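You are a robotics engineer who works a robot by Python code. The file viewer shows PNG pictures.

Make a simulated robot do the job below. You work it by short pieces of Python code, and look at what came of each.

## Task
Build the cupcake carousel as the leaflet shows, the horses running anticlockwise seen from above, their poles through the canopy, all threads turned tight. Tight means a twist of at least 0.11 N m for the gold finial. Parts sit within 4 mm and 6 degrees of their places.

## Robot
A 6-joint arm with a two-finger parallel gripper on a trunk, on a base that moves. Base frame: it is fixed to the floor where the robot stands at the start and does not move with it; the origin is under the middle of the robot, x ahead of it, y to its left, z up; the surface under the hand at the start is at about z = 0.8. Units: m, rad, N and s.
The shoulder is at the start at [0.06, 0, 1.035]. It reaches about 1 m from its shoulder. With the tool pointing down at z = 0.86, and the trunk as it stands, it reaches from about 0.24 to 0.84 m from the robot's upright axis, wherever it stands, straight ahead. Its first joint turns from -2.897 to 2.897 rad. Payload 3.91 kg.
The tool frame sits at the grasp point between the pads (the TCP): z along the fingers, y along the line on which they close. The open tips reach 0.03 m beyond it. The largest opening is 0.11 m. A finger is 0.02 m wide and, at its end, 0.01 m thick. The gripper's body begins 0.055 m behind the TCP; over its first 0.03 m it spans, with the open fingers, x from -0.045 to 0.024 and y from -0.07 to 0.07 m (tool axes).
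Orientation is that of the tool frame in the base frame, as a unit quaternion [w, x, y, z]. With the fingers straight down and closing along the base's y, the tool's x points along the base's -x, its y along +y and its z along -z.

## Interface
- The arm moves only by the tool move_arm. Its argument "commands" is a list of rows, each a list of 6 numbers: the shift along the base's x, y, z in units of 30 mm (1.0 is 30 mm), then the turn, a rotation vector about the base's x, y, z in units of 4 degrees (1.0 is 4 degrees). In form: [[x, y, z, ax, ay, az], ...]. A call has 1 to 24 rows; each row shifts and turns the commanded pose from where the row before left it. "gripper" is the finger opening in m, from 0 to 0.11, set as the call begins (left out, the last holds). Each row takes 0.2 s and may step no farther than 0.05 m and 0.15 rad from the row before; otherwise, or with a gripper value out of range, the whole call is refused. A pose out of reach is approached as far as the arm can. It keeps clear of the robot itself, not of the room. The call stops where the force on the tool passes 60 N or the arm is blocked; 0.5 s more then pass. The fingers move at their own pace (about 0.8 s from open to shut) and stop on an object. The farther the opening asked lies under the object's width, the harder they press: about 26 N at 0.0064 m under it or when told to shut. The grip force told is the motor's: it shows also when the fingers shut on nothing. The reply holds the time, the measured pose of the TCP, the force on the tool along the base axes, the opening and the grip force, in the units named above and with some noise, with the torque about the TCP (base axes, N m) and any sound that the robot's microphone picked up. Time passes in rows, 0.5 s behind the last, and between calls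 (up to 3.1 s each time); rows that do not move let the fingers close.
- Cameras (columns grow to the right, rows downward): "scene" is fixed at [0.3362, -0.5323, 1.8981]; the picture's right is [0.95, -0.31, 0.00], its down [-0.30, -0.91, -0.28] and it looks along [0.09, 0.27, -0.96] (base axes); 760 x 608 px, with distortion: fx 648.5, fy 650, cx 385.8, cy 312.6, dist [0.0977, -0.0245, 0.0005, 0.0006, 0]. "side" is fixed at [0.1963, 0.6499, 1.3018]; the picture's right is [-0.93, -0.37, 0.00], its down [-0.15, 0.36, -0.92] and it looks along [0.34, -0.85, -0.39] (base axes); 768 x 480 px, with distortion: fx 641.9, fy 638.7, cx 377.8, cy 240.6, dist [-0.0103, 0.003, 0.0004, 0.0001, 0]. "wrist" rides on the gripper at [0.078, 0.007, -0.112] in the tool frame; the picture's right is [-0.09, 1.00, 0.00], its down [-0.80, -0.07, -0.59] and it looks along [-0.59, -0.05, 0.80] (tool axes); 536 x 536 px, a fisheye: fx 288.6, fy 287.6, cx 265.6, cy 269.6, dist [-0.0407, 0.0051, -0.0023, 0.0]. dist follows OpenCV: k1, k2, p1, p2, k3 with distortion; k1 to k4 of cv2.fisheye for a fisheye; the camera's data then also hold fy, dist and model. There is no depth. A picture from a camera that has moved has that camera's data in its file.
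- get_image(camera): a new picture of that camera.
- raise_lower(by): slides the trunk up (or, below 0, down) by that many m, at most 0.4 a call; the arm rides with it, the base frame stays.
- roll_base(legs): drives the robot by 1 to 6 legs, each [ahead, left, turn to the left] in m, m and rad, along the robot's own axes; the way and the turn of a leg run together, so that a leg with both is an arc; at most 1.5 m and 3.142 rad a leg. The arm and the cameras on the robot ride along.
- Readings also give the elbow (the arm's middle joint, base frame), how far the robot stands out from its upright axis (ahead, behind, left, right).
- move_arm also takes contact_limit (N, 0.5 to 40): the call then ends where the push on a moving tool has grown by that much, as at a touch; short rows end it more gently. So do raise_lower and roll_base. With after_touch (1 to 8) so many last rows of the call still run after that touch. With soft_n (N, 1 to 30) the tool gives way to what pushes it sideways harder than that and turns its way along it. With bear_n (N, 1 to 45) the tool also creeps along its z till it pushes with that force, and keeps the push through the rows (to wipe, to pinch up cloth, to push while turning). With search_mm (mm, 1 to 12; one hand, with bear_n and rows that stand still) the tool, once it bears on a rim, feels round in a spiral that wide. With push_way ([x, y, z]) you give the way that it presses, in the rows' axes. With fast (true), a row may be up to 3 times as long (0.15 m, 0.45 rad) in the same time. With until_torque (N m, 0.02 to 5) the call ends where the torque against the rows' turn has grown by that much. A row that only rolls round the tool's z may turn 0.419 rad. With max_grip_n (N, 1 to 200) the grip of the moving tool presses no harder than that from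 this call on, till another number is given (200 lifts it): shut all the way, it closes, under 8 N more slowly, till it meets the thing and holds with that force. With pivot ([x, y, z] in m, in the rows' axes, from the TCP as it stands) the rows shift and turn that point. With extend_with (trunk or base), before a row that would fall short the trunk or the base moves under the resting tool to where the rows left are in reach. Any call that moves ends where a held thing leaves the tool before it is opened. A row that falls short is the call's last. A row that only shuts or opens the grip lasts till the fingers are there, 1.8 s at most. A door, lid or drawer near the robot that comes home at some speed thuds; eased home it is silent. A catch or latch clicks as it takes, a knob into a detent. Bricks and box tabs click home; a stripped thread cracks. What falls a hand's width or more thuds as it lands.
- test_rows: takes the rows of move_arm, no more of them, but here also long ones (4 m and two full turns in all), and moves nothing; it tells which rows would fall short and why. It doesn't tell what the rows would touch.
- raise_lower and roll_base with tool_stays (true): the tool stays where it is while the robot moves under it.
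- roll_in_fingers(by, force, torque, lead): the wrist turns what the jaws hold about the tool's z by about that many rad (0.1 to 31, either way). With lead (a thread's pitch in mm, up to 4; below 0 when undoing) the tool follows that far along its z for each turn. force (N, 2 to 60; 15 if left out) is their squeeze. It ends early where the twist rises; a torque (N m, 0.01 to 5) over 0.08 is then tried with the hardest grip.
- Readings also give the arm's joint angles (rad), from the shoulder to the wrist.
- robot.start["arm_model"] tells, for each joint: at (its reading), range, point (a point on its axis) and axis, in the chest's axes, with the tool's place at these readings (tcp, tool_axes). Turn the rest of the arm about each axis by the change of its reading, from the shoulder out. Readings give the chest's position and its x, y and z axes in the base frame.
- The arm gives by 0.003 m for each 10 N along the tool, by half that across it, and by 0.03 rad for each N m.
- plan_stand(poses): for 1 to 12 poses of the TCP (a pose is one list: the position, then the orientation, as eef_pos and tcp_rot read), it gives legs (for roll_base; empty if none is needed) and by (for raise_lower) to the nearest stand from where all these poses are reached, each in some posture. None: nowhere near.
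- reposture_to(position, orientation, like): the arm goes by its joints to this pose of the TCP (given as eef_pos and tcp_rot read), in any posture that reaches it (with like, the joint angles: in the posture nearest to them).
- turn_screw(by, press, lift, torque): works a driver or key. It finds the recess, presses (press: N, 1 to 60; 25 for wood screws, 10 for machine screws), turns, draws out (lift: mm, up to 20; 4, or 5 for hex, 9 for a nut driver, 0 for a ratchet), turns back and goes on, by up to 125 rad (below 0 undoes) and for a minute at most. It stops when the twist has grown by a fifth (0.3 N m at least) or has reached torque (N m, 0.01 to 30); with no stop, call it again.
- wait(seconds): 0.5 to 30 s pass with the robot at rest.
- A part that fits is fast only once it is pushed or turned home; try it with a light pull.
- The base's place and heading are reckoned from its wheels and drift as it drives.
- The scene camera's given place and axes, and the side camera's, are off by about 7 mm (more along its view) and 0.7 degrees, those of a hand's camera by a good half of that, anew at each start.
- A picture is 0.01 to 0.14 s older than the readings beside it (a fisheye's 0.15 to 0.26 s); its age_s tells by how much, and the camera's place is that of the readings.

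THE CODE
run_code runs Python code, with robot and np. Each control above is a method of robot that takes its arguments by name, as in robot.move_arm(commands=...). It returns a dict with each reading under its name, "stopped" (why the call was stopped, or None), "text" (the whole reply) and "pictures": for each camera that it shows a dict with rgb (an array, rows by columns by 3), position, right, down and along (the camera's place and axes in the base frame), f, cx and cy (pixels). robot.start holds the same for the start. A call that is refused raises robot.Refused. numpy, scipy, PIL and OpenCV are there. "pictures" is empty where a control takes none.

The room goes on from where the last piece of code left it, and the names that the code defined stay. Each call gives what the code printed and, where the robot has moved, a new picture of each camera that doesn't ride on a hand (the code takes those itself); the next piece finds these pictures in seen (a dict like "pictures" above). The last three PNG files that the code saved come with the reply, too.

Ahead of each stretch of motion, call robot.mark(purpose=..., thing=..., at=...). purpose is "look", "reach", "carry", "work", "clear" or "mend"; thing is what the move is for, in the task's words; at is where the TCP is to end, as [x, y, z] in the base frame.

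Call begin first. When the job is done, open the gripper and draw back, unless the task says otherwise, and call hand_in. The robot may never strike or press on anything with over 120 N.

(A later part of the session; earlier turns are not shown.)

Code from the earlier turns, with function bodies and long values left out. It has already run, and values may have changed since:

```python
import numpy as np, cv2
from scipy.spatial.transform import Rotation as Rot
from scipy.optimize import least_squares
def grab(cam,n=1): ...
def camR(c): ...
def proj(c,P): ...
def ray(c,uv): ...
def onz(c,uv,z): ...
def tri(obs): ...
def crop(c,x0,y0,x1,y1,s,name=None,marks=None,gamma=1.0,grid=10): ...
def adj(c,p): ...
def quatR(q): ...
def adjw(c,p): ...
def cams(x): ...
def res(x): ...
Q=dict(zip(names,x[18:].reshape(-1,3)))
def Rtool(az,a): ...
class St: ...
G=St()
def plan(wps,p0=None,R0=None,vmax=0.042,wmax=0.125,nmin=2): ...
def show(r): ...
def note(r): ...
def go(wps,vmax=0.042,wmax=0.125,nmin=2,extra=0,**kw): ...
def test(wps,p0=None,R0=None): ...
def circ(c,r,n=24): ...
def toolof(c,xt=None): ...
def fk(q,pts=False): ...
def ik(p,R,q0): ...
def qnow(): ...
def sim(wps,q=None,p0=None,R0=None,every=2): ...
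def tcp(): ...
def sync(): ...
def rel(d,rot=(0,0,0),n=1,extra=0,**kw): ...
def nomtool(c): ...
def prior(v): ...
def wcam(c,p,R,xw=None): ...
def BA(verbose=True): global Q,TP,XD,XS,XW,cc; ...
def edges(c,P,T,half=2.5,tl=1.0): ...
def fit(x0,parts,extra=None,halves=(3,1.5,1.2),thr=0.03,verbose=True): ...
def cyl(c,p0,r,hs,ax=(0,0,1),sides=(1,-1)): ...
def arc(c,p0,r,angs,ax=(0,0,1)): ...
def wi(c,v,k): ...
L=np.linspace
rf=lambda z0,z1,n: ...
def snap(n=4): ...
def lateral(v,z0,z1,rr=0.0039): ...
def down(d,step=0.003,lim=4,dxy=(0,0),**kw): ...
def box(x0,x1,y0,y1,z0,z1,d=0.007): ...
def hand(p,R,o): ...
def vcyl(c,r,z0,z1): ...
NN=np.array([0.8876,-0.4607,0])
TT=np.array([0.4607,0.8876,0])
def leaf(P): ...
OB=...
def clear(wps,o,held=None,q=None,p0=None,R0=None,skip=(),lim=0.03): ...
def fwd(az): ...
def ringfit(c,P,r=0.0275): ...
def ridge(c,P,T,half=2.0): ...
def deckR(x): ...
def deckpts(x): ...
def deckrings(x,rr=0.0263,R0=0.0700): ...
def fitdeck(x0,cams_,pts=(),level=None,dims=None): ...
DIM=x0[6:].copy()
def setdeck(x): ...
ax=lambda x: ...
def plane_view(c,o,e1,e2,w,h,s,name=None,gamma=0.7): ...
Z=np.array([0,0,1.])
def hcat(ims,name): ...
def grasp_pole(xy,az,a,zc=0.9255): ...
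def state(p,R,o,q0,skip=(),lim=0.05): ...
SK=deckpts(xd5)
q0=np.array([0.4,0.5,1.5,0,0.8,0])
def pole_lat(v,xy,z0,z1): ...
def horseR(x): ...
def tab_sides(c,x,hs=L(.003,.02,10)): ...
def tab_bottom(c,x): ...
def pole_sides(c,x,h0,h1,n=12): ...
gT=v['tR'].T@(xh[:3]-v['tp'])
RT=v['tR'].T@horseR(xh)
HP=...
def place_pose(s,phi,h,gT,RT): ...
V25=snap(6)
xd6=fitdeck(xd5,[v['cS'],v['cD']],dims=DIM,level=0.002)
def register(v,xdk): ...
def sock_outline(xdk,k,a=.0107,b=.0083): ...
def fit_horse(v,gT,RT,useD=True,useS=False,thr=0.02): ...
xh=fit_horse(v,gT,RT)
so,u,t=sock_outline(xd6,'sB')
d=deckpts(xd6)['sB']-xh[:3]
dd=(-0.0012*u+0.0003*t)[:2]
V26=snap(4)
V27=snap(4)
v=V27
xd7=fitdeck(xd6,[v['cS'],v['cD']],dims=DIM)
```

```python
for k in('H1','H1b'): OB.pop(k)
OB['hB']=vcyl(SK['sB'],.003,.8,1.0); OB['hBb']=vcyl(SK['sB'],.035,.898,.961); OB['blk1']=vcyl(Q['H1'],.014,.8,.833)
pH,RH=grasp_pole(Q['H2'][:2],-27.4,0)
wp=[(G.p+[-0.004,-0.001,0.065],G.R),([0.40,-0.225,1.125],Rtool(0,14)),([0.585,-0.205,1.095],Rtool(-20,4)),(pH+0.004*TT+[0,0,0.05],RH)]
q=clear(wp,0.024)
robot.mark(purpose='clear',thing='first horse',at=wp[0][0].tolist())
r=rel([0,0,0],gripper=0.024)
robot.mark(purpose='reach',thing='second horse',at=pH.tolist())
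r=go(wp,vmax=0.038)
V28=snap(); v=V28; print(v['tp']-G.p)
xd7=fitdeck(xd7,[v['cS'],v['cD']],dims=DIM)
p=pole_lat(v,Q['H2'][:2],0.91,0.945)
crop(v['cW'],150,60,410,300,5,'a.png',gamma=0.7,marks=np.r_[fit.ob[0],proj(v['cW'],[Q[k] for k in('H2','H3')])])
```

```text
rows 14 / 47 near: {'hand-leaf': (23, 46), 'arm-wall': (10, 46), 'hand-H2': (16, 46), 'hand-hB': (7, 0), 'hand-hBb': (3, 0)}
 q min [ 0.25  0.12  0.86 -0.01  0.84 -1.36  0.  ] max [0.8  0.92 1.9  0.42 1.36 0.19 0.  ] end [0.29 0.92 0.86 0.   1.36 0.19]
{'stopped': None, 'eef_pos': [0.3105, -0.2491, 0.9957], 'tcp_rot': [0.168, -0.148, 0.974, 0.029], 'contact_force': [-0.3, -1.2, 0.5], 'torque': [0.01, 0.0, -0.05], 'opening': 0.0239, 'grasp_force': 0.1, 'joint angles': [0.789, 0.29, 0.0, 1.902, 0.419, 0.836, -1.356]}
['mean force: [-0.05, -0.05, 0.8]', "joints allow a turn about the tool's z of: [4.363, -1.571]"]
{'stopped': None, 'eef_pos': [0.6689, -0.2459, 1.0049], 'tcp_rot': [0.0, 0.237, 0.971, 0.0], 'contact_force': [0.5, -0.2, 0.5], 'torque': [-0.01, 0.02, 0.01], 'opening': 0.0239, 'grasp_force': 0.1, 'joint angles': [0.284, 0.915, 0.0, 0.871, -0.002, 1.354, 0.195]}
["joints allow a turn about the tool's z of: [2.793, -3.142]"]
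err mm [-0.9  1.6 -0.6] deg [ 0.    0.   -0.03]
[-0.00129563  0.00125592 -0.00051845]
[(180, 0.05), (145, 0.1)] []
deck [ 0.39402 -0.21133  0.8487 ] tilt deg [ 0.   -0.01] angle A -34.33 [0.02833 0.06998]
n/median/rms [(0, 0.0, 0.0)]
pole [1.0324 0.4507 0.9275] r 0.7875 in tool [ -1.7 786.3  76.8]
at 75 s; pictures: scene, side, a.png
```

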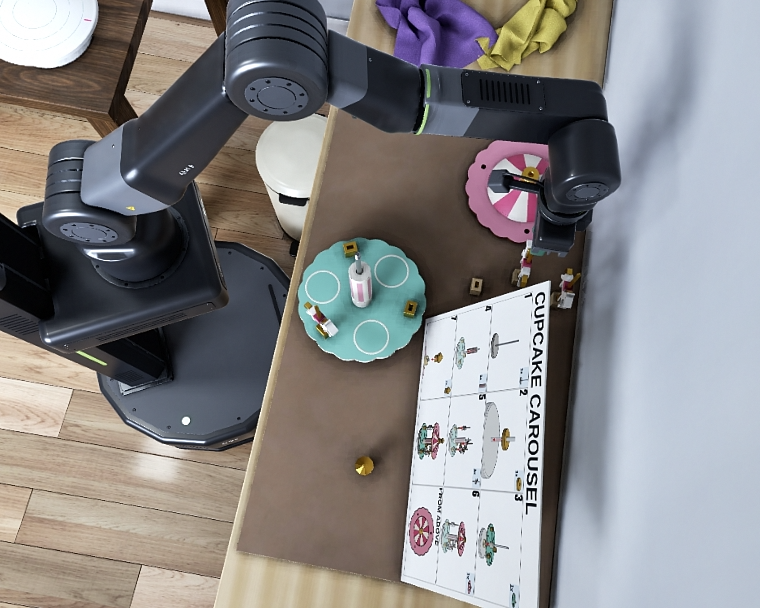

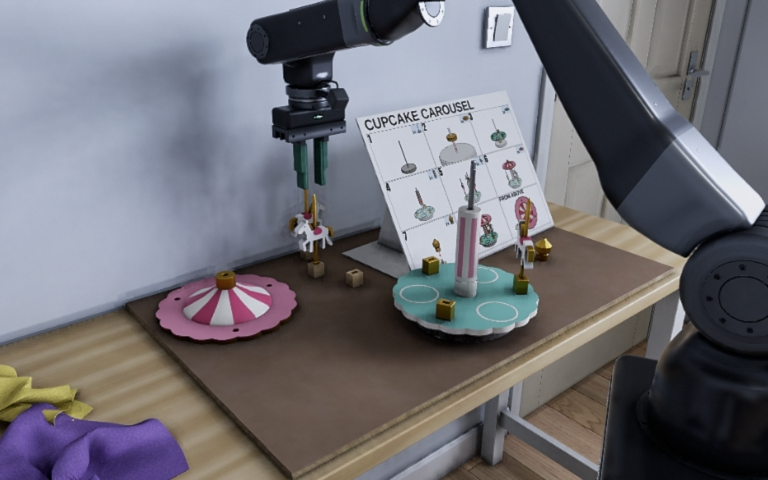

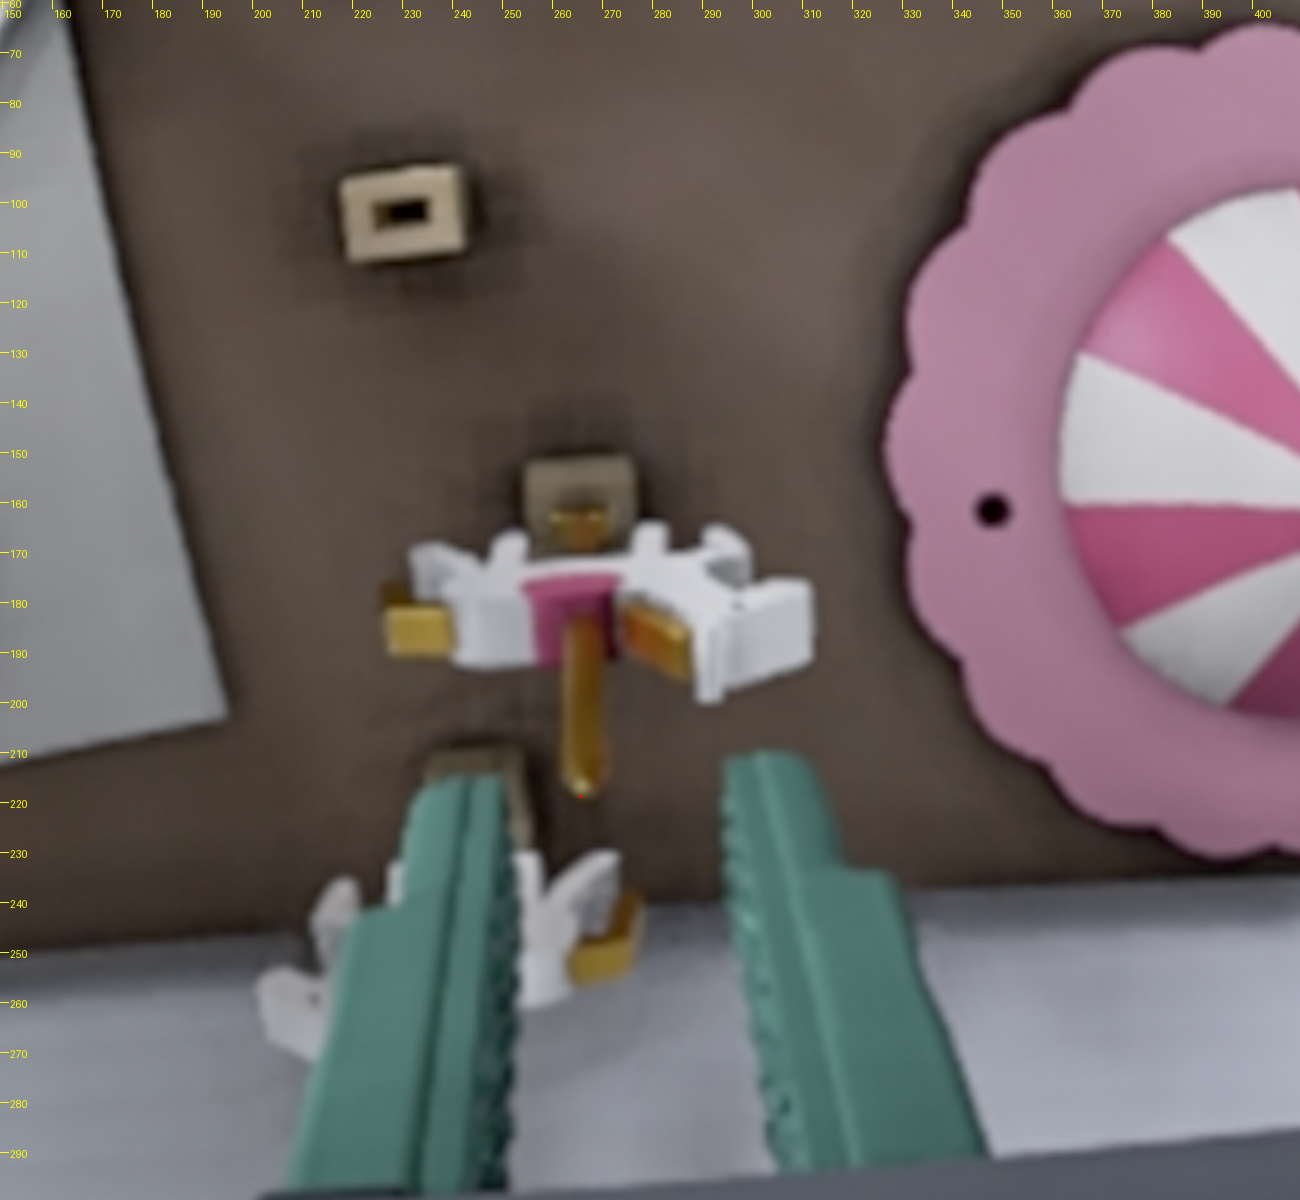

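```python
def goldcam(c):
    d=dict(c); a=np.clip(c['rgb'],1,255); g=np.clip((a[...,1]-a[...,2])/(a[...,1]+a[...,2]+8),0,1); d['rgb']=np.repeat((g**(1/1.5)*255)[...,None],3,2); return d
def pole_lat(v,xy,z0,z1):
    y=v['tR'][:,1]*[1,1,0]; y/=np.linalg.norm(y)
    x=fit([0.0,0.003],[(goldcam(v['cW']),lambda x,c:cyl(c,np.r_[xy,0]+y*x[0],x[1],L(z0,z1,20)))],halves=(3.5,2,1.2),extra=lambda x:[x[0]/0.003,(x[1]-.003)/0.0003]); p=np.r_[xy,(z0+z1)/2]+y*x[0]
    print('pole',p.round(4),'r',x[1].round(4),'in tool',(v['tR'].T@(p-v['tp'])*1000).round(1)); return p
p=pole_lat(v,Q['H2'][:2],0.91,0.945)
pH,RH=grasp_pole(Q['H2'][:2],-27.4,0,0.9265); pH=pH-np.array([-0.0008,0.0008,0])
r=go([(pH,RH)],vmax=0.02)
V29=snap(); v=V29
p=pole_lat(v,Q['H2'][:2],0.91,0.945)
crop(v['cW'],200,140,340,300,7,'a.png',gamma=0.7,marks=fit.ob[0])
```

```text
n/median/rms [(40, -0.02, 0.15)]
pole [ 0.6683 -0.2504  0.9275] r 0.0019 in tool [-1.7 -3.7 77.5]
{'stopped': None, 'eef_pos': [0.6678, -0.2517, 0.956], 'tcp_rot': [0.0, 0.237, 0.971, 0.0], 'contact_force': [0.0, 0.7, 0.8], 'torque': [0.04, 0.03, -0.01], 'opening': 0.0239, 'grasp_force': 0.0, 'joint angles': [0.291, 0.965, 0.0, 0.922, -0.002, 1.253, 0.188]}
["joints allow a turn about the tool's z of: [2.793, -3.142]"]
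err mm [-1.   0.1 -0.5] deg [ 0.    0.   -0.03]
n/median/rms [(35, 0.0, 0.31)]
pole [ 0.6684 -0.2501  0.9275] r 0.0021 in tool [-0.1  1.2 28. ]
at 76 s; pictures: scene, side, a.png
```

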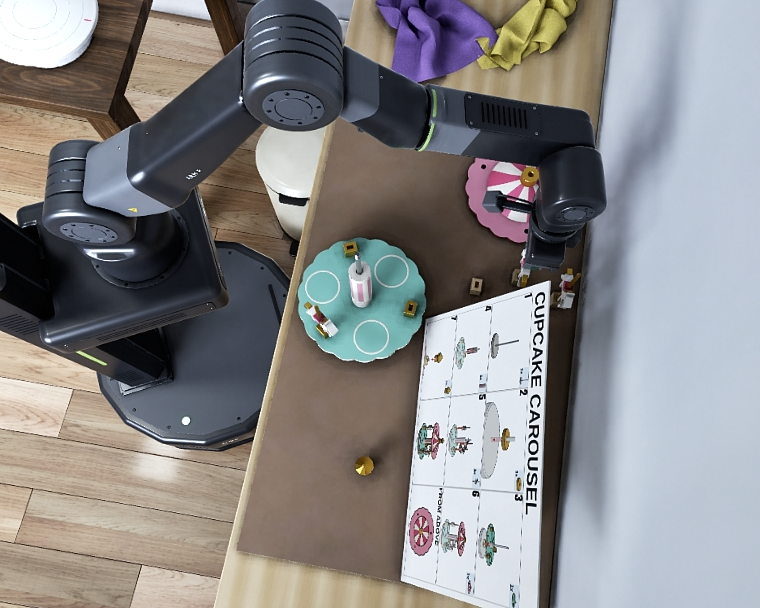

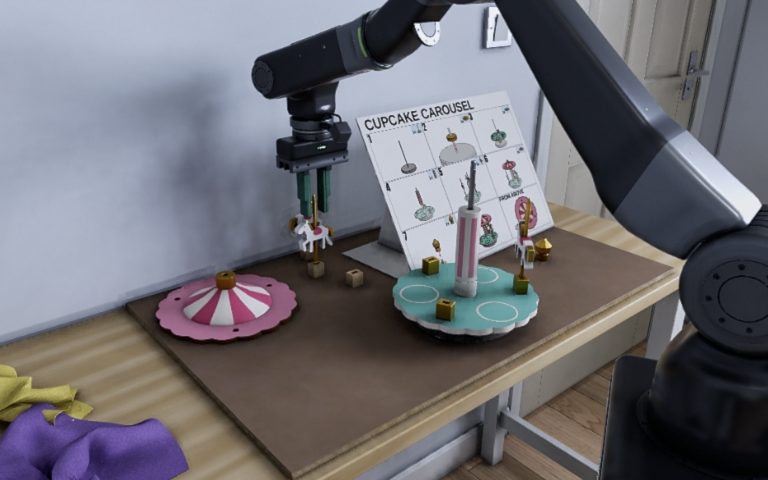

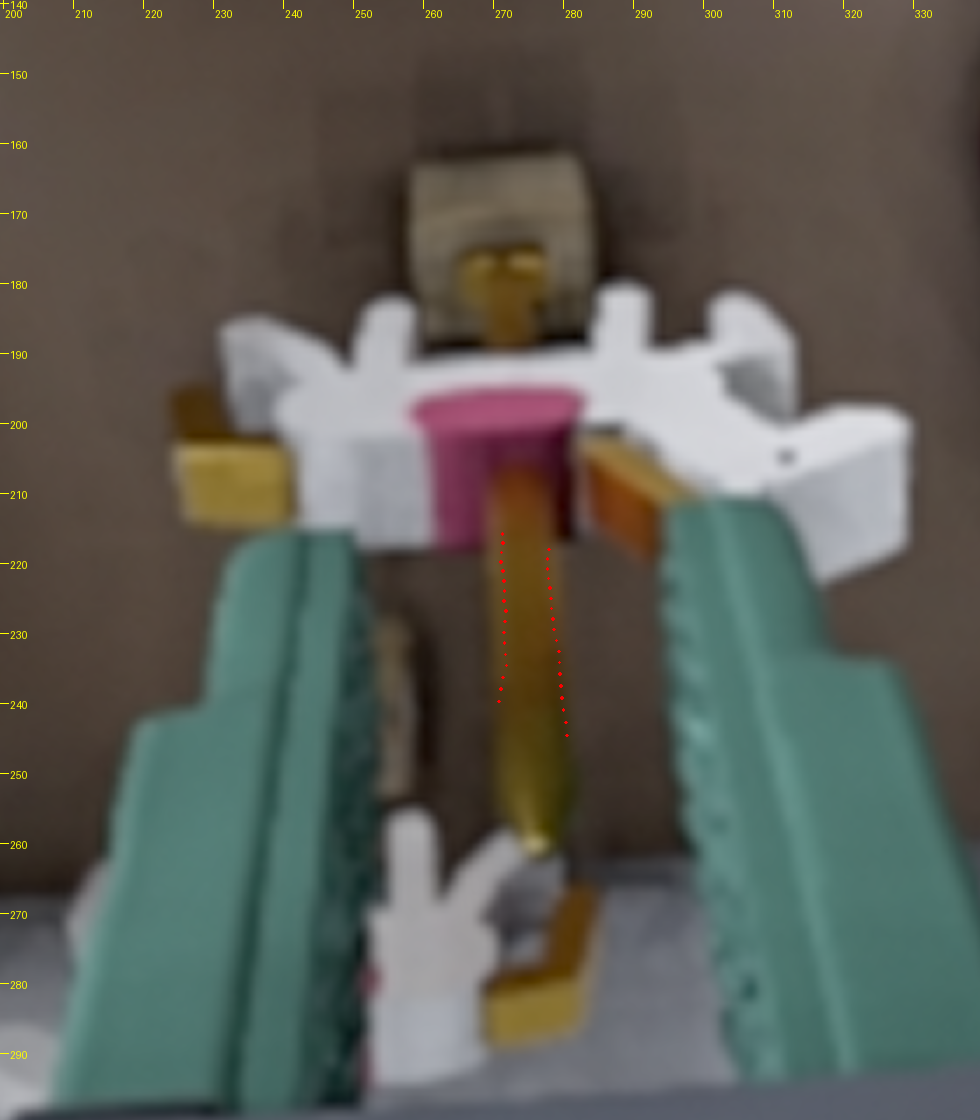

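```python
r=rel(0.0009*RH[:,1],gripper=0.0,extra=3)
V30=snap(3); v=V30
def inhand(v,xy,head):
    g=v['tR'].T@(np.r_[xy,0.8085]-v['tp']); g[1]=0
    return g,v['tR'].T@Rot.from_rotvec([0,0,np.radians(head)]).as_matrix()
gT,RT=inhand(v,Q['H2'][:2],62.6); print(gT)
SK=deckpts(xd7); aA=np.degrees(xd7[5]); PHI={'sA':aA,'sC':aA+120,'sB':aA+240}
pA,RA=place_pose(SK['sA'],PHI['sA'],0.009,gT,RT); pA=pA-np.array([-0.0008,0.0005,0.0])
p1=G.p+[0,0,0.04]
wp=[(p1+[-0.03,0.017,0.035],G.R),([0.535,-0.225,1.058],Rtool(-31,0)),(pA+[0.008,0.004,0.014],RA),(pA,RA)]
q=clear(wp,0.006,held=HP@RT.T+gT,skip=('H2','H2b'),p0=p1)
if 0.003<r['opening']<0.007:
    robot.mark(purpose='carry',thing='second horse',at=(pA-[0,0,0.033]).tolist())
    rows=plan([(p1,G.R)],vmax=0.009)[0][:-1]; rows[-1][2]+=0.04/0.03-sum(a[2] for a in rows)
    rows+=plan(wp,p0=p1,vmax=0.032)[0]
    r=robot.move_arm(commands=rows); note(r); G.p=pA; G.R=RA
    V31=snap(6); v=V31
    xd8=fitdeck(xd7,[v['cS'],v['cD']],dims=DIM,level=0.002)
    crop(v['cW'],215,125,325,225,9,'a.png',gamma=0.6)
    crop(v['cD'],400,160,470,285,8,'b.png',gamma=0.6)
    crop(v['cS'],375,265,445,335,10,'c.png',gamma=0.6)
```

```text
{'stopped': None, 'eef_pos': [0.6687, -0.25, 0.9561], 'tcp_rot': [0.0, 0.237, 0.971, 0.001], 'contact_force': [0.0, -0.3, 0.4], 'torque': [0.06, -0.05, 0.0], 'opening': 0.005, 'grasp_force': 26.1, 'joint angles': [0.291, 0.965, 0.0, 0.918, -0.002, 1.257, 0.188]}
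['mean force: [0.02, 0.16, 0.2]', "joints allow a turn about the tool's z of: [2.793, -3.142]"]
[-0.00043934  0.          0.14768944]
rows 8 / 23 near: {'hand-leaf': (19, 0), 'arm-wall': (9, 0), 'held-sA': (9, 22), 'held-H3b': (26, 0)}
 q min [0.28 0.51 0.87 0.   1.14 0.16 0.  ] max [0.44 0.93 1.49 0.   1.35 0.22 0.  ] end [0.44 0.52 1.49 0.   1.14 0.16]
{'stopped': None, 'eef_pos': [0.4629, -0.2585, 1.0296], 'tcp_rot': [0.0, 0.293, 0.956, 0.001], 'contact_force': [0.6, -0.7, -0.2], 'torque': [0.02, 0.0, 0.01], 'opening': 0.005, 'grasp_force': 26.2, 'joint angles': [0.435, 0.513, 0.0, 1.494, 0.002, 1.133, 0.159]}
["joints allow a turn about the tool's z of: [2.793, -3.142]"]
[(150, 0.09), (148, 0.1)] []
deck [ 0.39403 -0.21133  0.84871] tilt deg [ 0.   -0.01] angle A -34.34 [0.02833 0.06998]
at 81 s; pictures: scene, side, a.png, b.png, c.png
```

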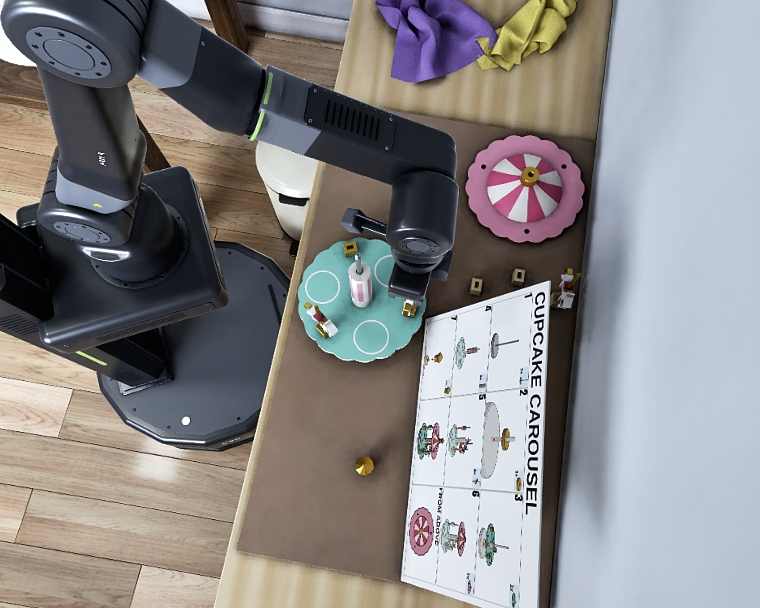

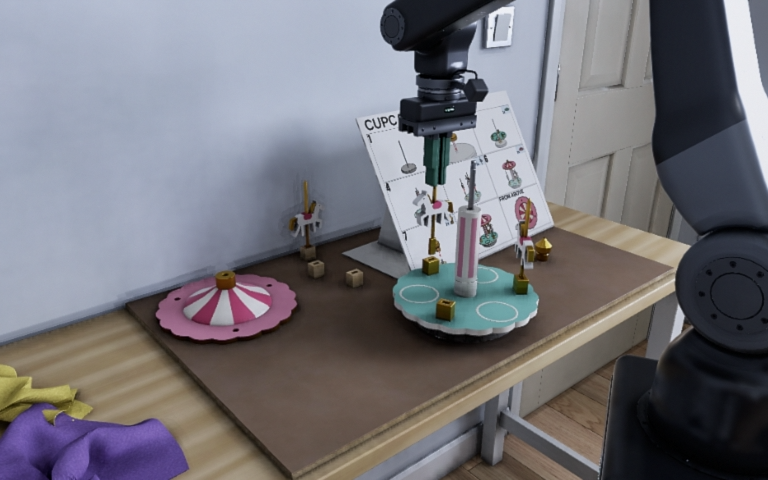

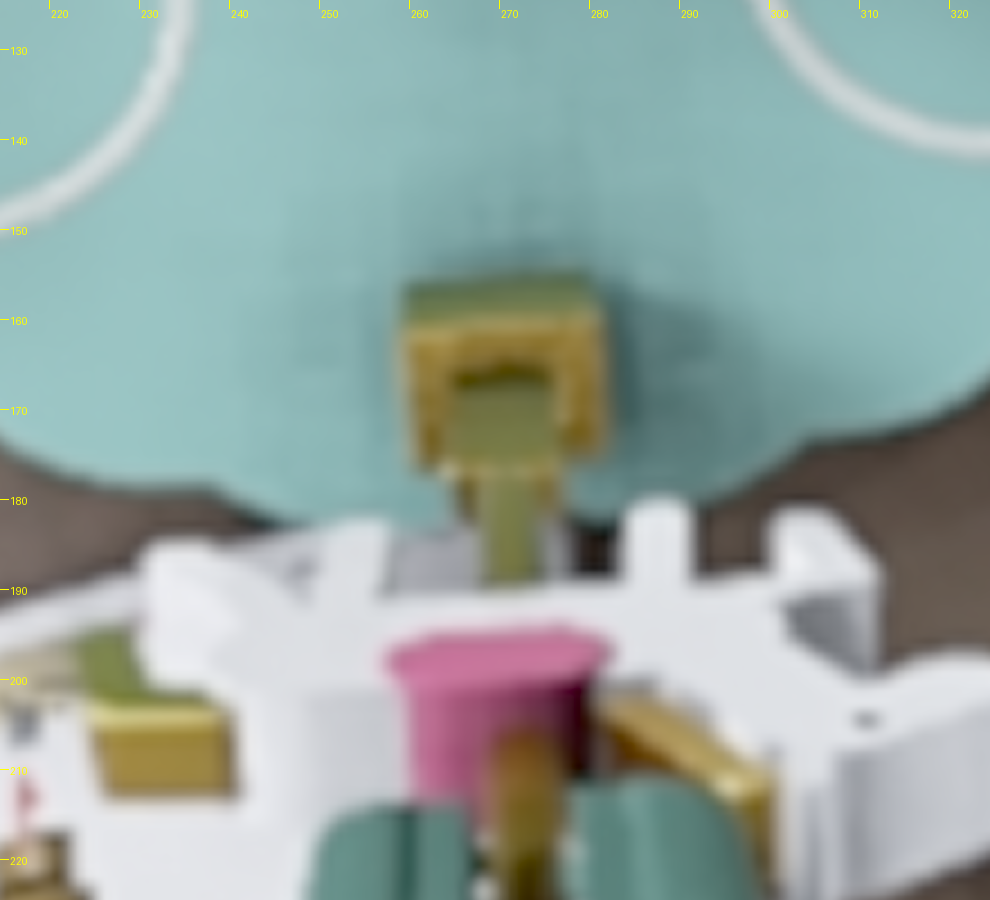

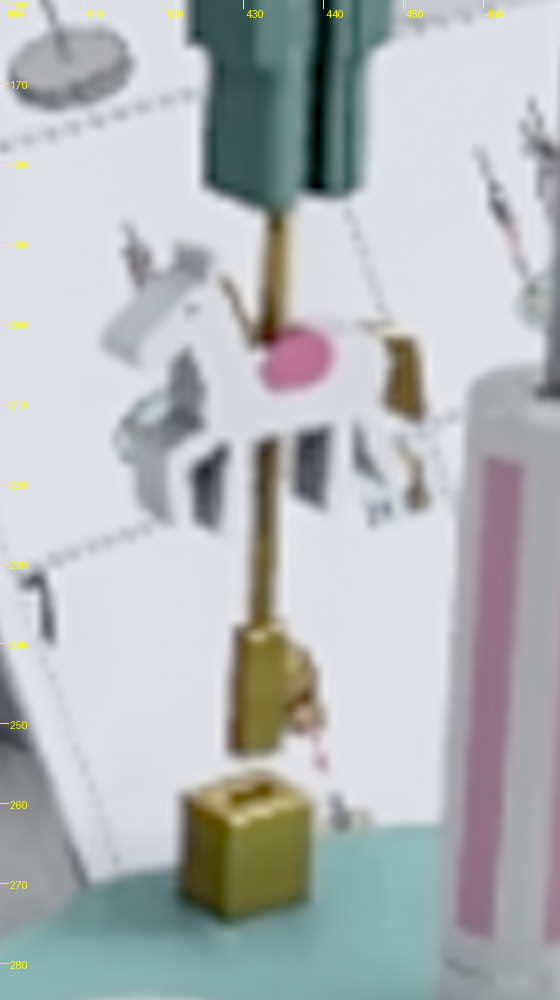

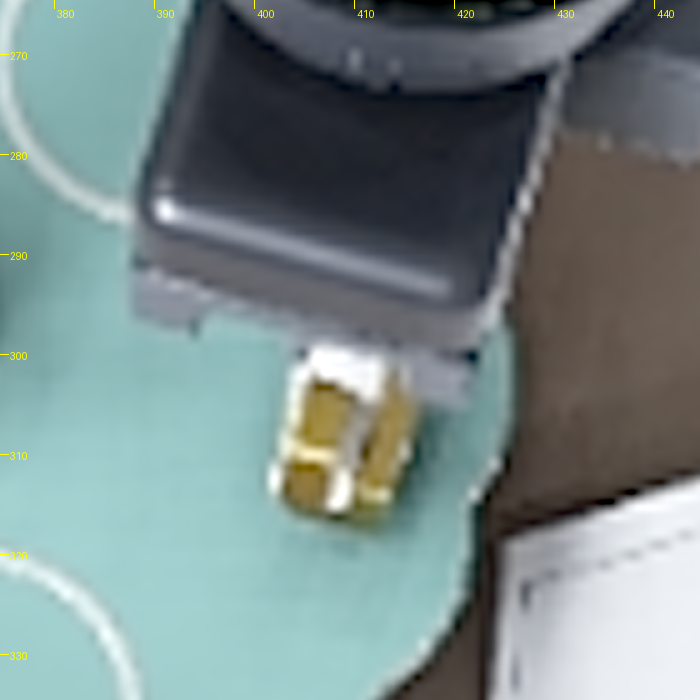

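```python
def fit_horse2(v,gT,RT,parts,thr=0.02):
    R=v['tR']@RT; yaw=np.arctan2(R[1,0],R[0,0]); x0=np.r_[v['tp']+v['tR']@gT,-R[1,2],R[0,2],yaw]
    x=fit(x0,parts,extra=lambda x:[(x[3]-x0[3])/0.005,(x[4]-x0[4])/0.005,(x[5]-x0[5])/0.005,(x[2]-x0[2])/0.0006]+list((x[:2]-x0[:2])/0.001),thr=thr,halves=(2,1.2,1.0))
    print('tab',x[:3].round(4),np.degrees(x[3:]).round(2),'moved',((x[:3]-x0[:3])*1000).round(2)); return x
v=V31; register(v,xd8)
parts=[(v['cW'],lambda x,c:tab_sides(c,x,L(.002,.015,8))),(v['cW'],lambda x,c:tab_bottom(c,x)),(v['cW'],lambda x,c:pole_sides(c,x,.04,.055)),
(v['cD'],lambda x,c:tab_bottom(c,x)),(v['cD'],lambda x,c:pole_sides(c,x,.028,.06,14)),(v['cD'],lambda x,c:pole_sides(c,x,.098,.112,8))]
xh=fit_horse2(v,gT,RT,parts)
so,u,t=sock_outline(xd8,'sA'); d=deckpts(xd8)['sA']-xh[:3]; print('socket-tab: radial, tangential, z',d@u*1000,d@t*1000,d[2]*1000)
hcat([crop(v['cW'],250,148,292,198,16,gamma=0.6,marks=np.concatenate(fit.ob[:3]+[proj(v['cW'],so)])),crop(v['cD'],412,180,452,278,9,gamma=0.6,marks=np.concatenate(fit.ob[3:]+[proj(v['cD'],so)]))],'a.png')
```

```text
register 180 med 0.1 [-0.16 -0.09  1.44  0.27  0.48 -1.2 ]
n/median/rms [(11, 0.0, 0.41), (2, 0.0, 0.22), (20, -0.02, 0.18), (7, 0.16, 0.14), (27, -0.05, 0.15), (16, 0.08, 0.31)]
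tab [ 0.4633 -0.2585  0.882 ] [ 0.14  0.22 55.99] moved [ 0.41 -0.21 -1.35]
socket-tab: radial, tangential, z 1.1998614764637856 -0.1684264601472803 -9.157095849940621
at 81 s; pictures: a.png
```

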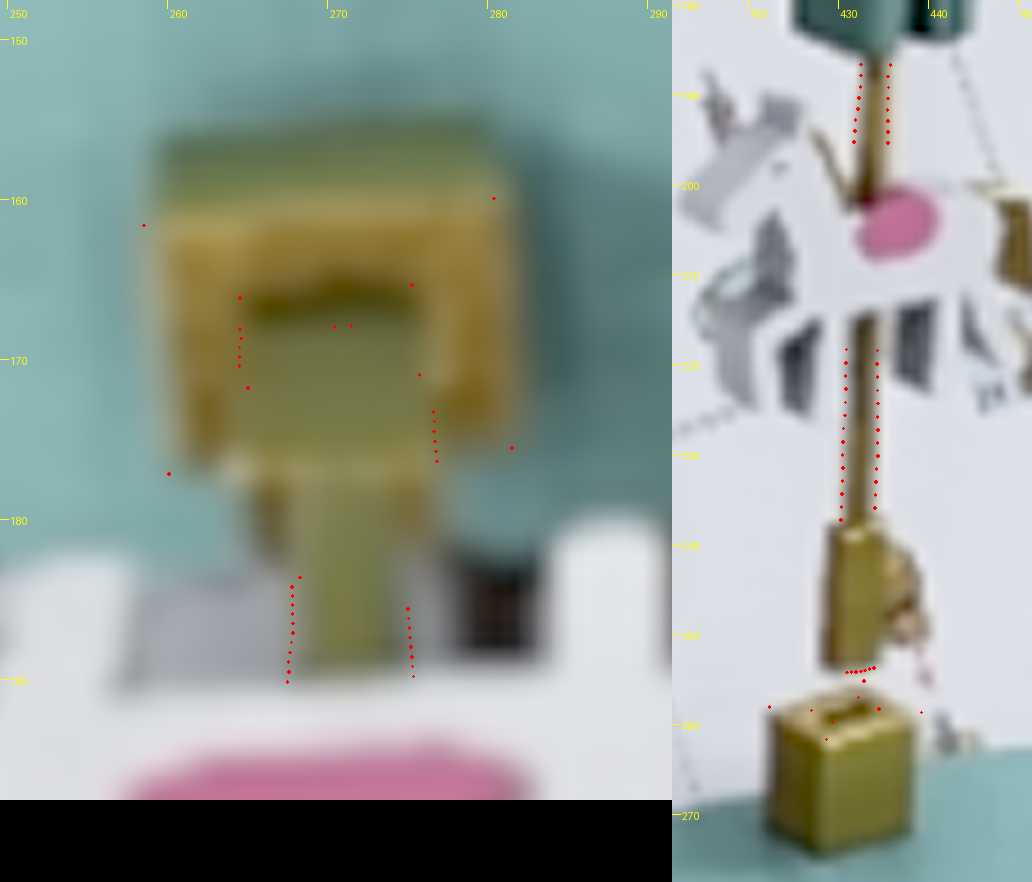

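```python
r=down(0.0345,0.003,3.5,dxy=(0.0011*u)[:2])
V32=snap(4); v=V32; print('sank',prior(V31)[0][2]-v['tp'][2])
xd9=fitdeck(xd8,[v['cS'],v['cD']],dims=DIM)
hcat([crop(v['cW'],235,148,310,225,10,gamma=0.6),crop(v['cD'],405,195,460,280,9,gamma=0.6)],'a.png')
```

```text
{'stopped': None, 'eef_pos': [0.4656, -0.2597, 0.9965], 'tcp_rot': [0.002, 0.293, 0.956, 0.001], 'contact_force': [1.3, 0.2, 2.4], 'torque': [-0.01, -0.02, 0.01], 'opening': 0.005, 'grasp_force': 25.7, 'joint angles': [0.436, 0.565, 0.0, 1.527, 0.003, 1.045, 0.157]}
["joints allow a turn about the tool's z of: [2.793, -3.142]"]
sank 0.03398036296488516
[(149, 0.09), (142, 0.1)] []
deck [ 0.39428 -0.21153  0.84923] tilt deg [1.12 1.01] angle A -34.58 [0.02833 0.06998]
at 84 s; pictures: scene, side, a.png
```

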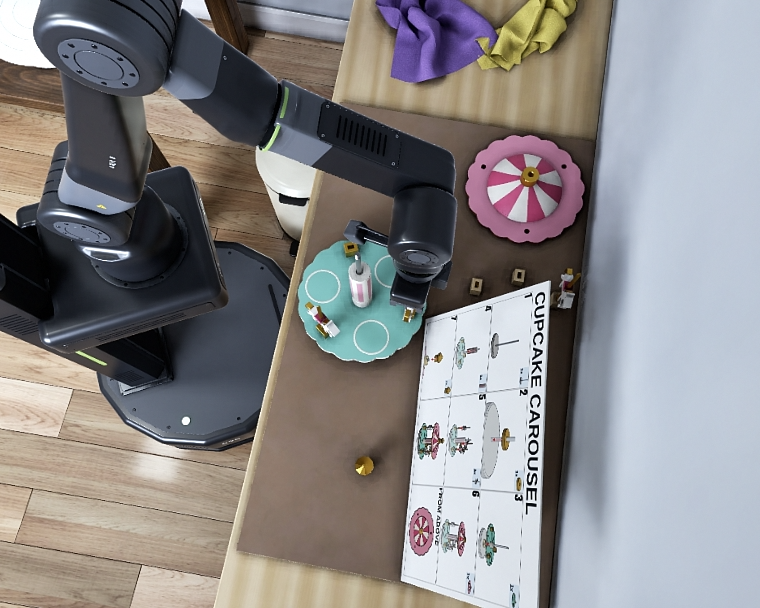

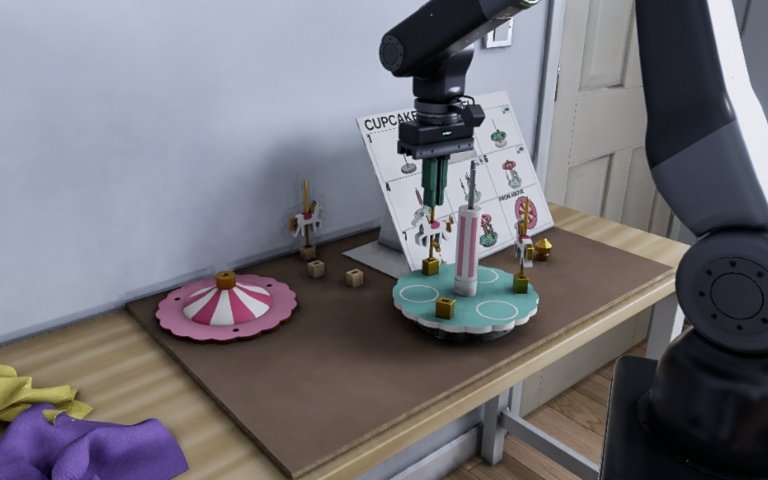

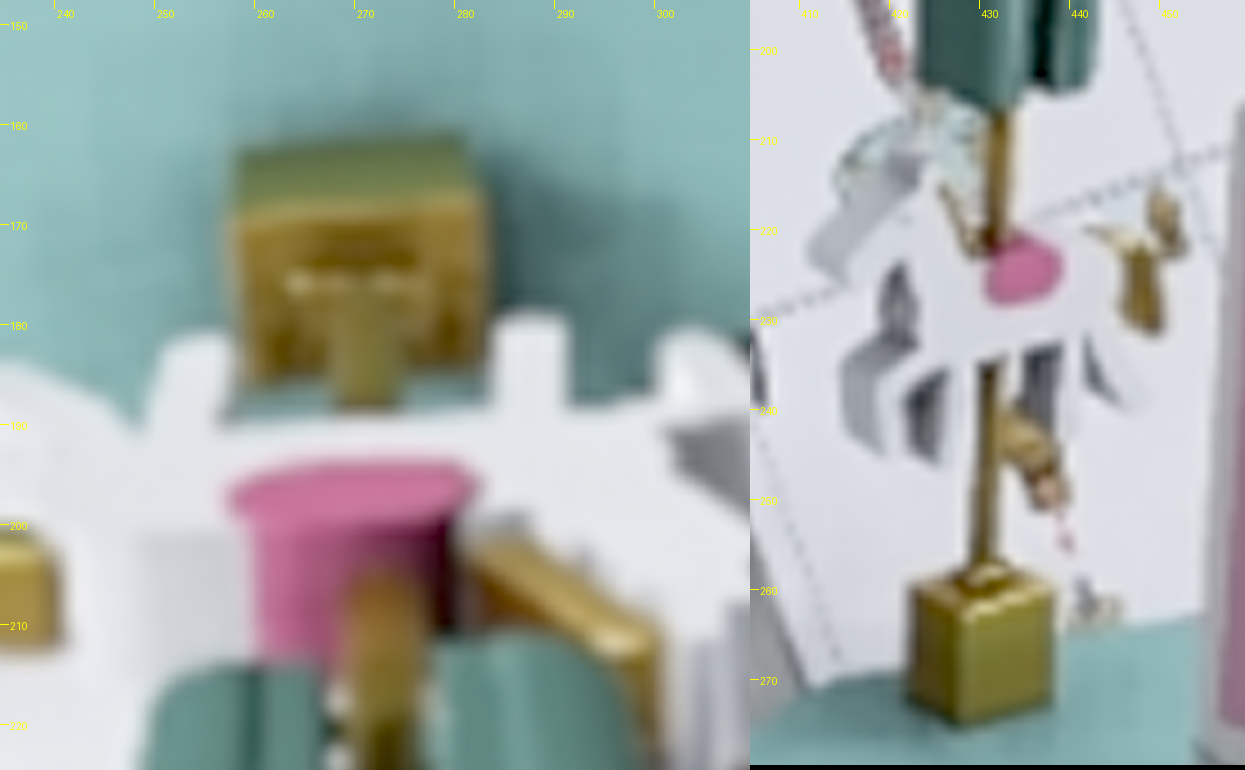

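```python
c=V28['cW']
for uv in [(160,249.3),(200,246),(350,236.5),(400,234.7)]: print('mat edge n',onz(c,uv,0.8085)@NN)
print('H3 n,t',Q['H3']@NN,Q['H3']@TT,'ltop n,t',Q['ltop']@NN,Q['ltop']@TT,'lf',Q['lf']@NN,Q['lf']@TT)
for k in('H2','H2b'): OB.pop(k)
OB['blk2']=vcyl(Q['H2'],.014,.8,.833); OB['hA']=vcyl(SK['sA'],.003,.8,1.0); OB['hAb']=vcyl(SK['sA'],.035,.898,.961)
for az in(-50,-56,-62,-68):
  for a in(30,36,42,48):
    p,R=grasp_pole(Q['H3'][:2],az,a); az2=(az+PHI['sC']+90+117.4+180)%360-180; p2,R2=grasp_pole(SK['sC'][:2],az2,a,0.9255+0.04)
    s1=state(p,R,0.02,q0,skip=('H3','H3b')); s2=state(p+[0,0,.035],R,0.006,q0,skip=('H3','H3b'))
    print(az,a,s1[0],s1[2],s2[2],'| place az',round(az2),*state(p2,R2,0.024,q0))
crop(V28['cW'],0,0,536,400,2.4,'a.png',gamma=0.7,grid=20,marks=proj(V28['cW'],Q['lf']+np.outer(L(0,1,20),Q['ltop']-Q['lf'])))
```

```text
mat edge n 0.8137657154776976
mat edge n 0.8148729098769043
mat edge n 0.8174039136121146
mat edge n 0.8184242422992237
H3 n,t 0.7778913415010424 0.05362227631856299 ltop n,t 0.711329430421168 -0.006816968962052758 lf 0.5611493193651782 -0.013829450020648002
-50 30 [ 0.28  0.94  1.14 -0.47  0.67  0.91] {'leaf': 13, 'wall': 20} {'leaf': 8, 'wall': 22} | place az -117 [-0.08  0.46  1.9  -0.49  1.13  2.41] 0.0 {'col': 47}
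-50 36 [ 0.27  0.93  1.25 -0.7   0.54  1.14] {'leaf': 13, 'wall': 19} {'leaf': 9, 'wall': 22} | place az -117 [-0.12  0.5   1.89 -0.56  1.19  2.48] 0.0 {'col': 47}
-50 42 [ 0.28  0.92  1.35 -1.06  0.44  1.48] {'leaf': 15, 'wall': 19} {'leaf': 11, 'wall': 22} | place az -117 [-0.15  0.54  1.89 -0.61  1.25  2.55] 0.0 {'col': 46}
-50 48 [ 0.32  0.92  1.43 -1.5   0.41  1.89] {'leaf': 18, 'wall': 18} {'leaf': 12, 'wall': 21} | place az -117 [-0.18  0.59  1.89 -0.66  1.32  2.61] 0.0 {'col': 46}
-56 30 [ 0.26  0.96  1.12 -0.52  0.72  1.05] {'leaf': 16, 'wall': 18} {'leaf': 12, 'wall': 21} | place az -123 [-0.06  0.48  1.86 -0.45  1.18  2.46] 0.0 {'col': 45}
-56 36 [ 0.26  0.94  1.22 -0.74  0.61  1.26] {'leaf': 19, 'wall': 18} {'leaf': 14, 'wall': 21} | place az -123 [-0.1   0.52  1.85 -0.51  1.24  2.53] 0.0 {'col': 45}
-56 42 [ 0.26  0.94  1.32 -1.04  0.53  1.55] {'leaf': 22, 'wall': 18} {'leaf': 16, 'wall': 21} | place az -123 [-0.13  0.56  1.84 -0.56  1.31  2.58] 0.0 {'col': 44}
-56 48 [ 0.28  0.94  1.39 -1.38  0.51  1.86] {'leaf': 25, 'wall': 17} {'leaf': 18, 'wall': 21} | place az -123 [-0.15  0.61  1.83 -0.6   1.37  2.63] 0.0 {'col': 44}
-62 30 [ 0.25  0.97  1.09 -0.55  0.79  1.17] {'leaf': 22, 'wall': 14} {'leaf': 16, 'wall': 14} | place az -129 [-0.05  0.49  1.83 -0.41  1.22  2.52] 0.0 {'col': 44}
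-62 36 [ 0.24  0.96  1.19 -0.76  0.69  1.36] {'leaf': 25, 'wall': 17} {'leaf': 19, 'wall': 20} | place az -129 [-0.08  0.54  1.81 -0.46  1.29  2.57] 0.0 {'col': 43}
-62 42 [ 0.24  0.96  1.27 -1.01  0.63  1.6 ] {'leaf': 28, 'wall': 17} {'leaf': 21, 'wall': 21} | place az -129 [-0.11  0.58  1.8  -0.5   1.36  2.62] 0.0 {'col': 43}
-62 48 [ 0.25  0.96  1.34 -1.28  0.61  1.86] {'leaf': 31, 'wall': 16} {'leaf': 24, 'wall': 20} | place az -129 [-0.13  0.63  1.79 -0.54  1.43  2.66] 0.0 {'col': 43}
-68 30 [ 0.24  0.99  1.06 -0.57  0.85  1.27] {'leaf': 27, 'wall': 7} {'leaf': 20, 'wall': 7} | place az -135 [-0.03  0.51  1.79 -0.37  1.26  2.58] 0.0 {'col': 43}
-68 36 [ 0.23  0.98  1.15 -0.76  0.78  1.45] {'leaf': 31, 'wall': 13} {'leaf': 24, 'wall': 13} | place az -135 [-0.06  0.56  1.77 -0.41  1.33  2.62] 0.0 {'col': 42}
-68 42 [ 0.22  0.98  1.22 -0.97  0.73  1.65] {'leaf': 34, 'wall': 16} {'leaf': 26, 'wall': 19} | place az -135 [-0.09  0.6   1.75 -0.45  1.41  2.66] 0.0 {'col': 42}
-68 48 [ 0.22  0.98  1.29 -1.2   0.72  1.86] {'leaf': 37, 'wall': 16} {'leaf': 30, 'wall': 20} | place az -135 [-0.11  0.65  1.74 -0.49  1.48  2.69] 0.0 {'col': 42}
at 84 s; pictures: a.png
```

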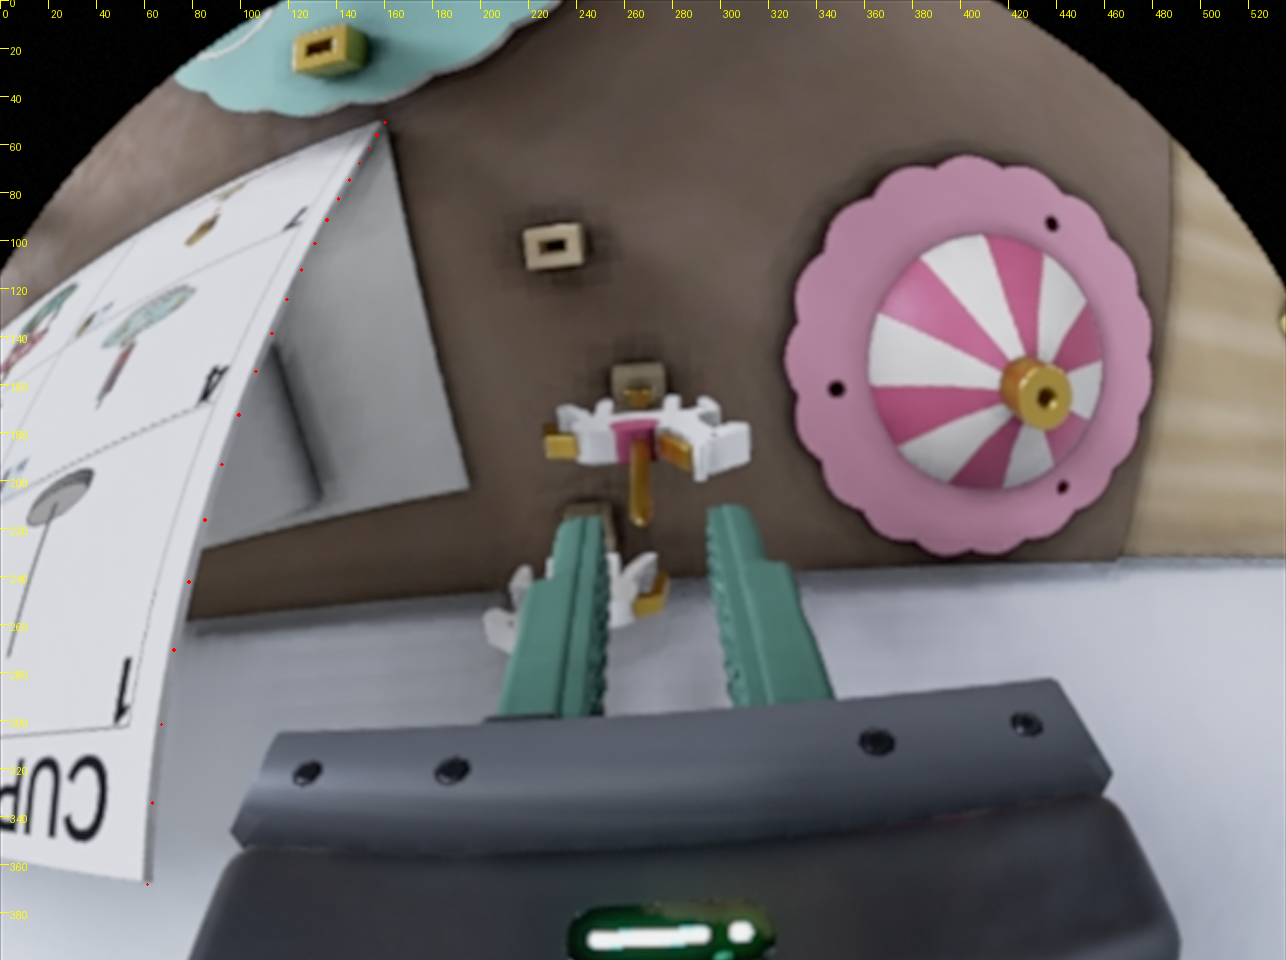

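```python
OB['wall']=lambda P:0.816-P@NN
pH,RH=grasp_pole(Q['H3'][:2],-62,40)
pre=pH-0.035*fwd(-62)+[0,0,0.028]
wp=[(G.p+[0.002,0,0.06],G.R),([0.56,-0.215,1.085],Rtool(-45,14)),([0.655,-0.225,1.045],Rtool(-58,33)),(pre,RH)]
q=clear(wp,0.022)
q=clear([(pH,RH)],0.022,q=q,p0=pre,R0=RH)
robot.mark(purpose='clear',thing='second horse',at=wp[0][0].tolist())
r=rel([0,0,0],gripper=0.022)
V33=snap(3)
```

```text
rows 12 / 38 near: {'hand-H3': (20, 37), 'hand-hA': (8, 0), 'hand-hAb': (4, 0)}
 q min [ 0.14  0.47  1.32 -0.91  0.68  0.16  0.  ] max [0.44 0.87 1.52 0.   1.2  1.54 0.  ] end [ 0.19  0.87  1.32 -0.91  0.68  1.54]
rows 3 / 7 near: {'hand-leaf': (27, 6), 'hand-wall': (13, 6), 'hand-H3': (8, 6), 'hand-H3b': (4, 6)}
 q min [ 0.19  0.87  1.25 -0.92  0.65  1.52  0.  ] max [ 0.24  0.96  1.32 -0.91  0.68  1.54  0.  ] end [ 0.24  0.96  1.25 -0.92  0.65  1.52]
{'stopped': None, 'eef_pos': [0.4654, -0.26, 0.9955], 'tcp_rot': [0.001, 0.293, 0.956, 0.002], 'contact_force': [-0.2, 0.0, 0.4], 'torque': [0.03, -0.02, 0.01], 'opening': 0.0219, 'grasp_force': 0.0, 'joint angles': [0.435, 0.567, 0.0, 1.529, 0.003, 1.045, 0.159]}
['mean force: [0.12, -0.46, 1.46]', "joints allow a turn about the tool's z of: [2.793, -3.142]"]
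at 85 s; pictures: scene, side
```

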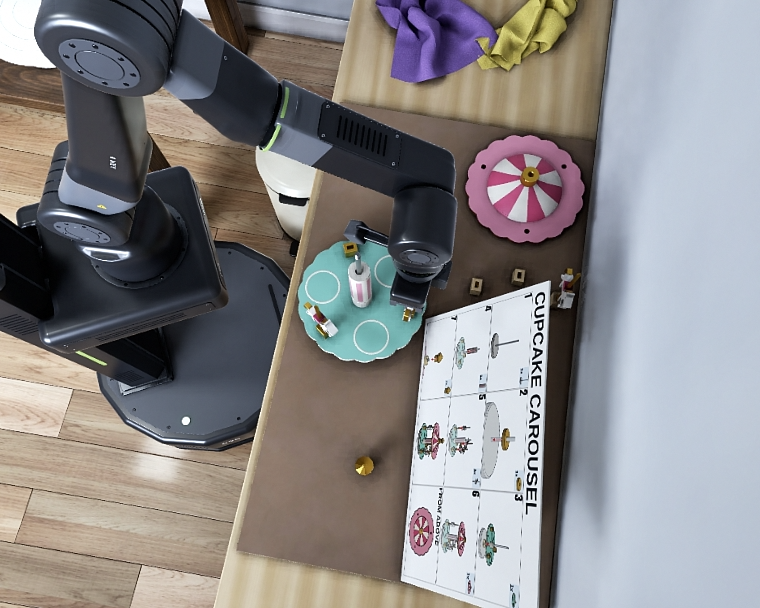

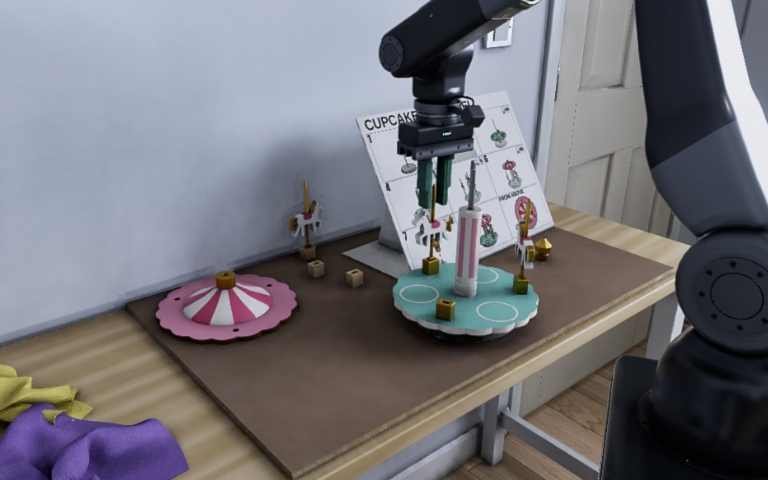

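```python
robot.mark(purpose='reach',thing='third horse',at=pH.tolist())
r=go(wp,vmax=0.034)
V34=snap(); v=V34; print(v['tp']-G.p)
xd9=fitdeck(xd8,[v['cS'],v['cD']],dims=DIM)
p=pole_lat(v,Q['H3'][:2],0.925,0.95)
crop(v['cW'],170,100,380,300,5.5,'a.png',gamma=0.7,marks=np.r_[fit.ob[0],proj(v['cW'],[Q['H3'],Q['H3']-[0,0,.125]])])
crop(v['cD'],400,170,550,300,8,'b.png',gamma=0.7,marks=proj(v['cD'],[deckpts(xd9)[k]+[0,0,.126] for k in('sA','sB')]))
```

```text
{'stopped': None, 'eef_pos': [0.6937, -0.2701, 0.9832], 'tcp_rot': [0.293, 0.483, 0.806, -0.176], 'contact_force': [0.2, 0.2, -0.3], 'torque': [-0.01, 0.02, -0.01], 'opening': 0.0219, 'grasp_force': 0.1, 'joint angles': [0.195, 0.866, 0.0, 1.333, -0.92, 0.677, 1.548]}
["joints allow a turn about the tool's z of: [1.396, -4.538]"]
err mm [ 0.3 -0.2  0.3] deg [0.   0.04 0.12]
[-7.65587157e-04 -6.29994361e-05  2.43890562e-04]
[(180, 0.1), (143, 0.1)] []
deck [ 0.39408 -0.2114   0.84868] tilt deg [0.   0.03] angle A -34.42 [0.02833 0.06998]
n/median/rms [(40, 0.0, 0.25)]
pole [ 0.716  -0.3103  0.9375] r 0.002 in tool [-6.4  1.6 64.9]
at 88 s; pictures: scene, side, a.png, b.png
```

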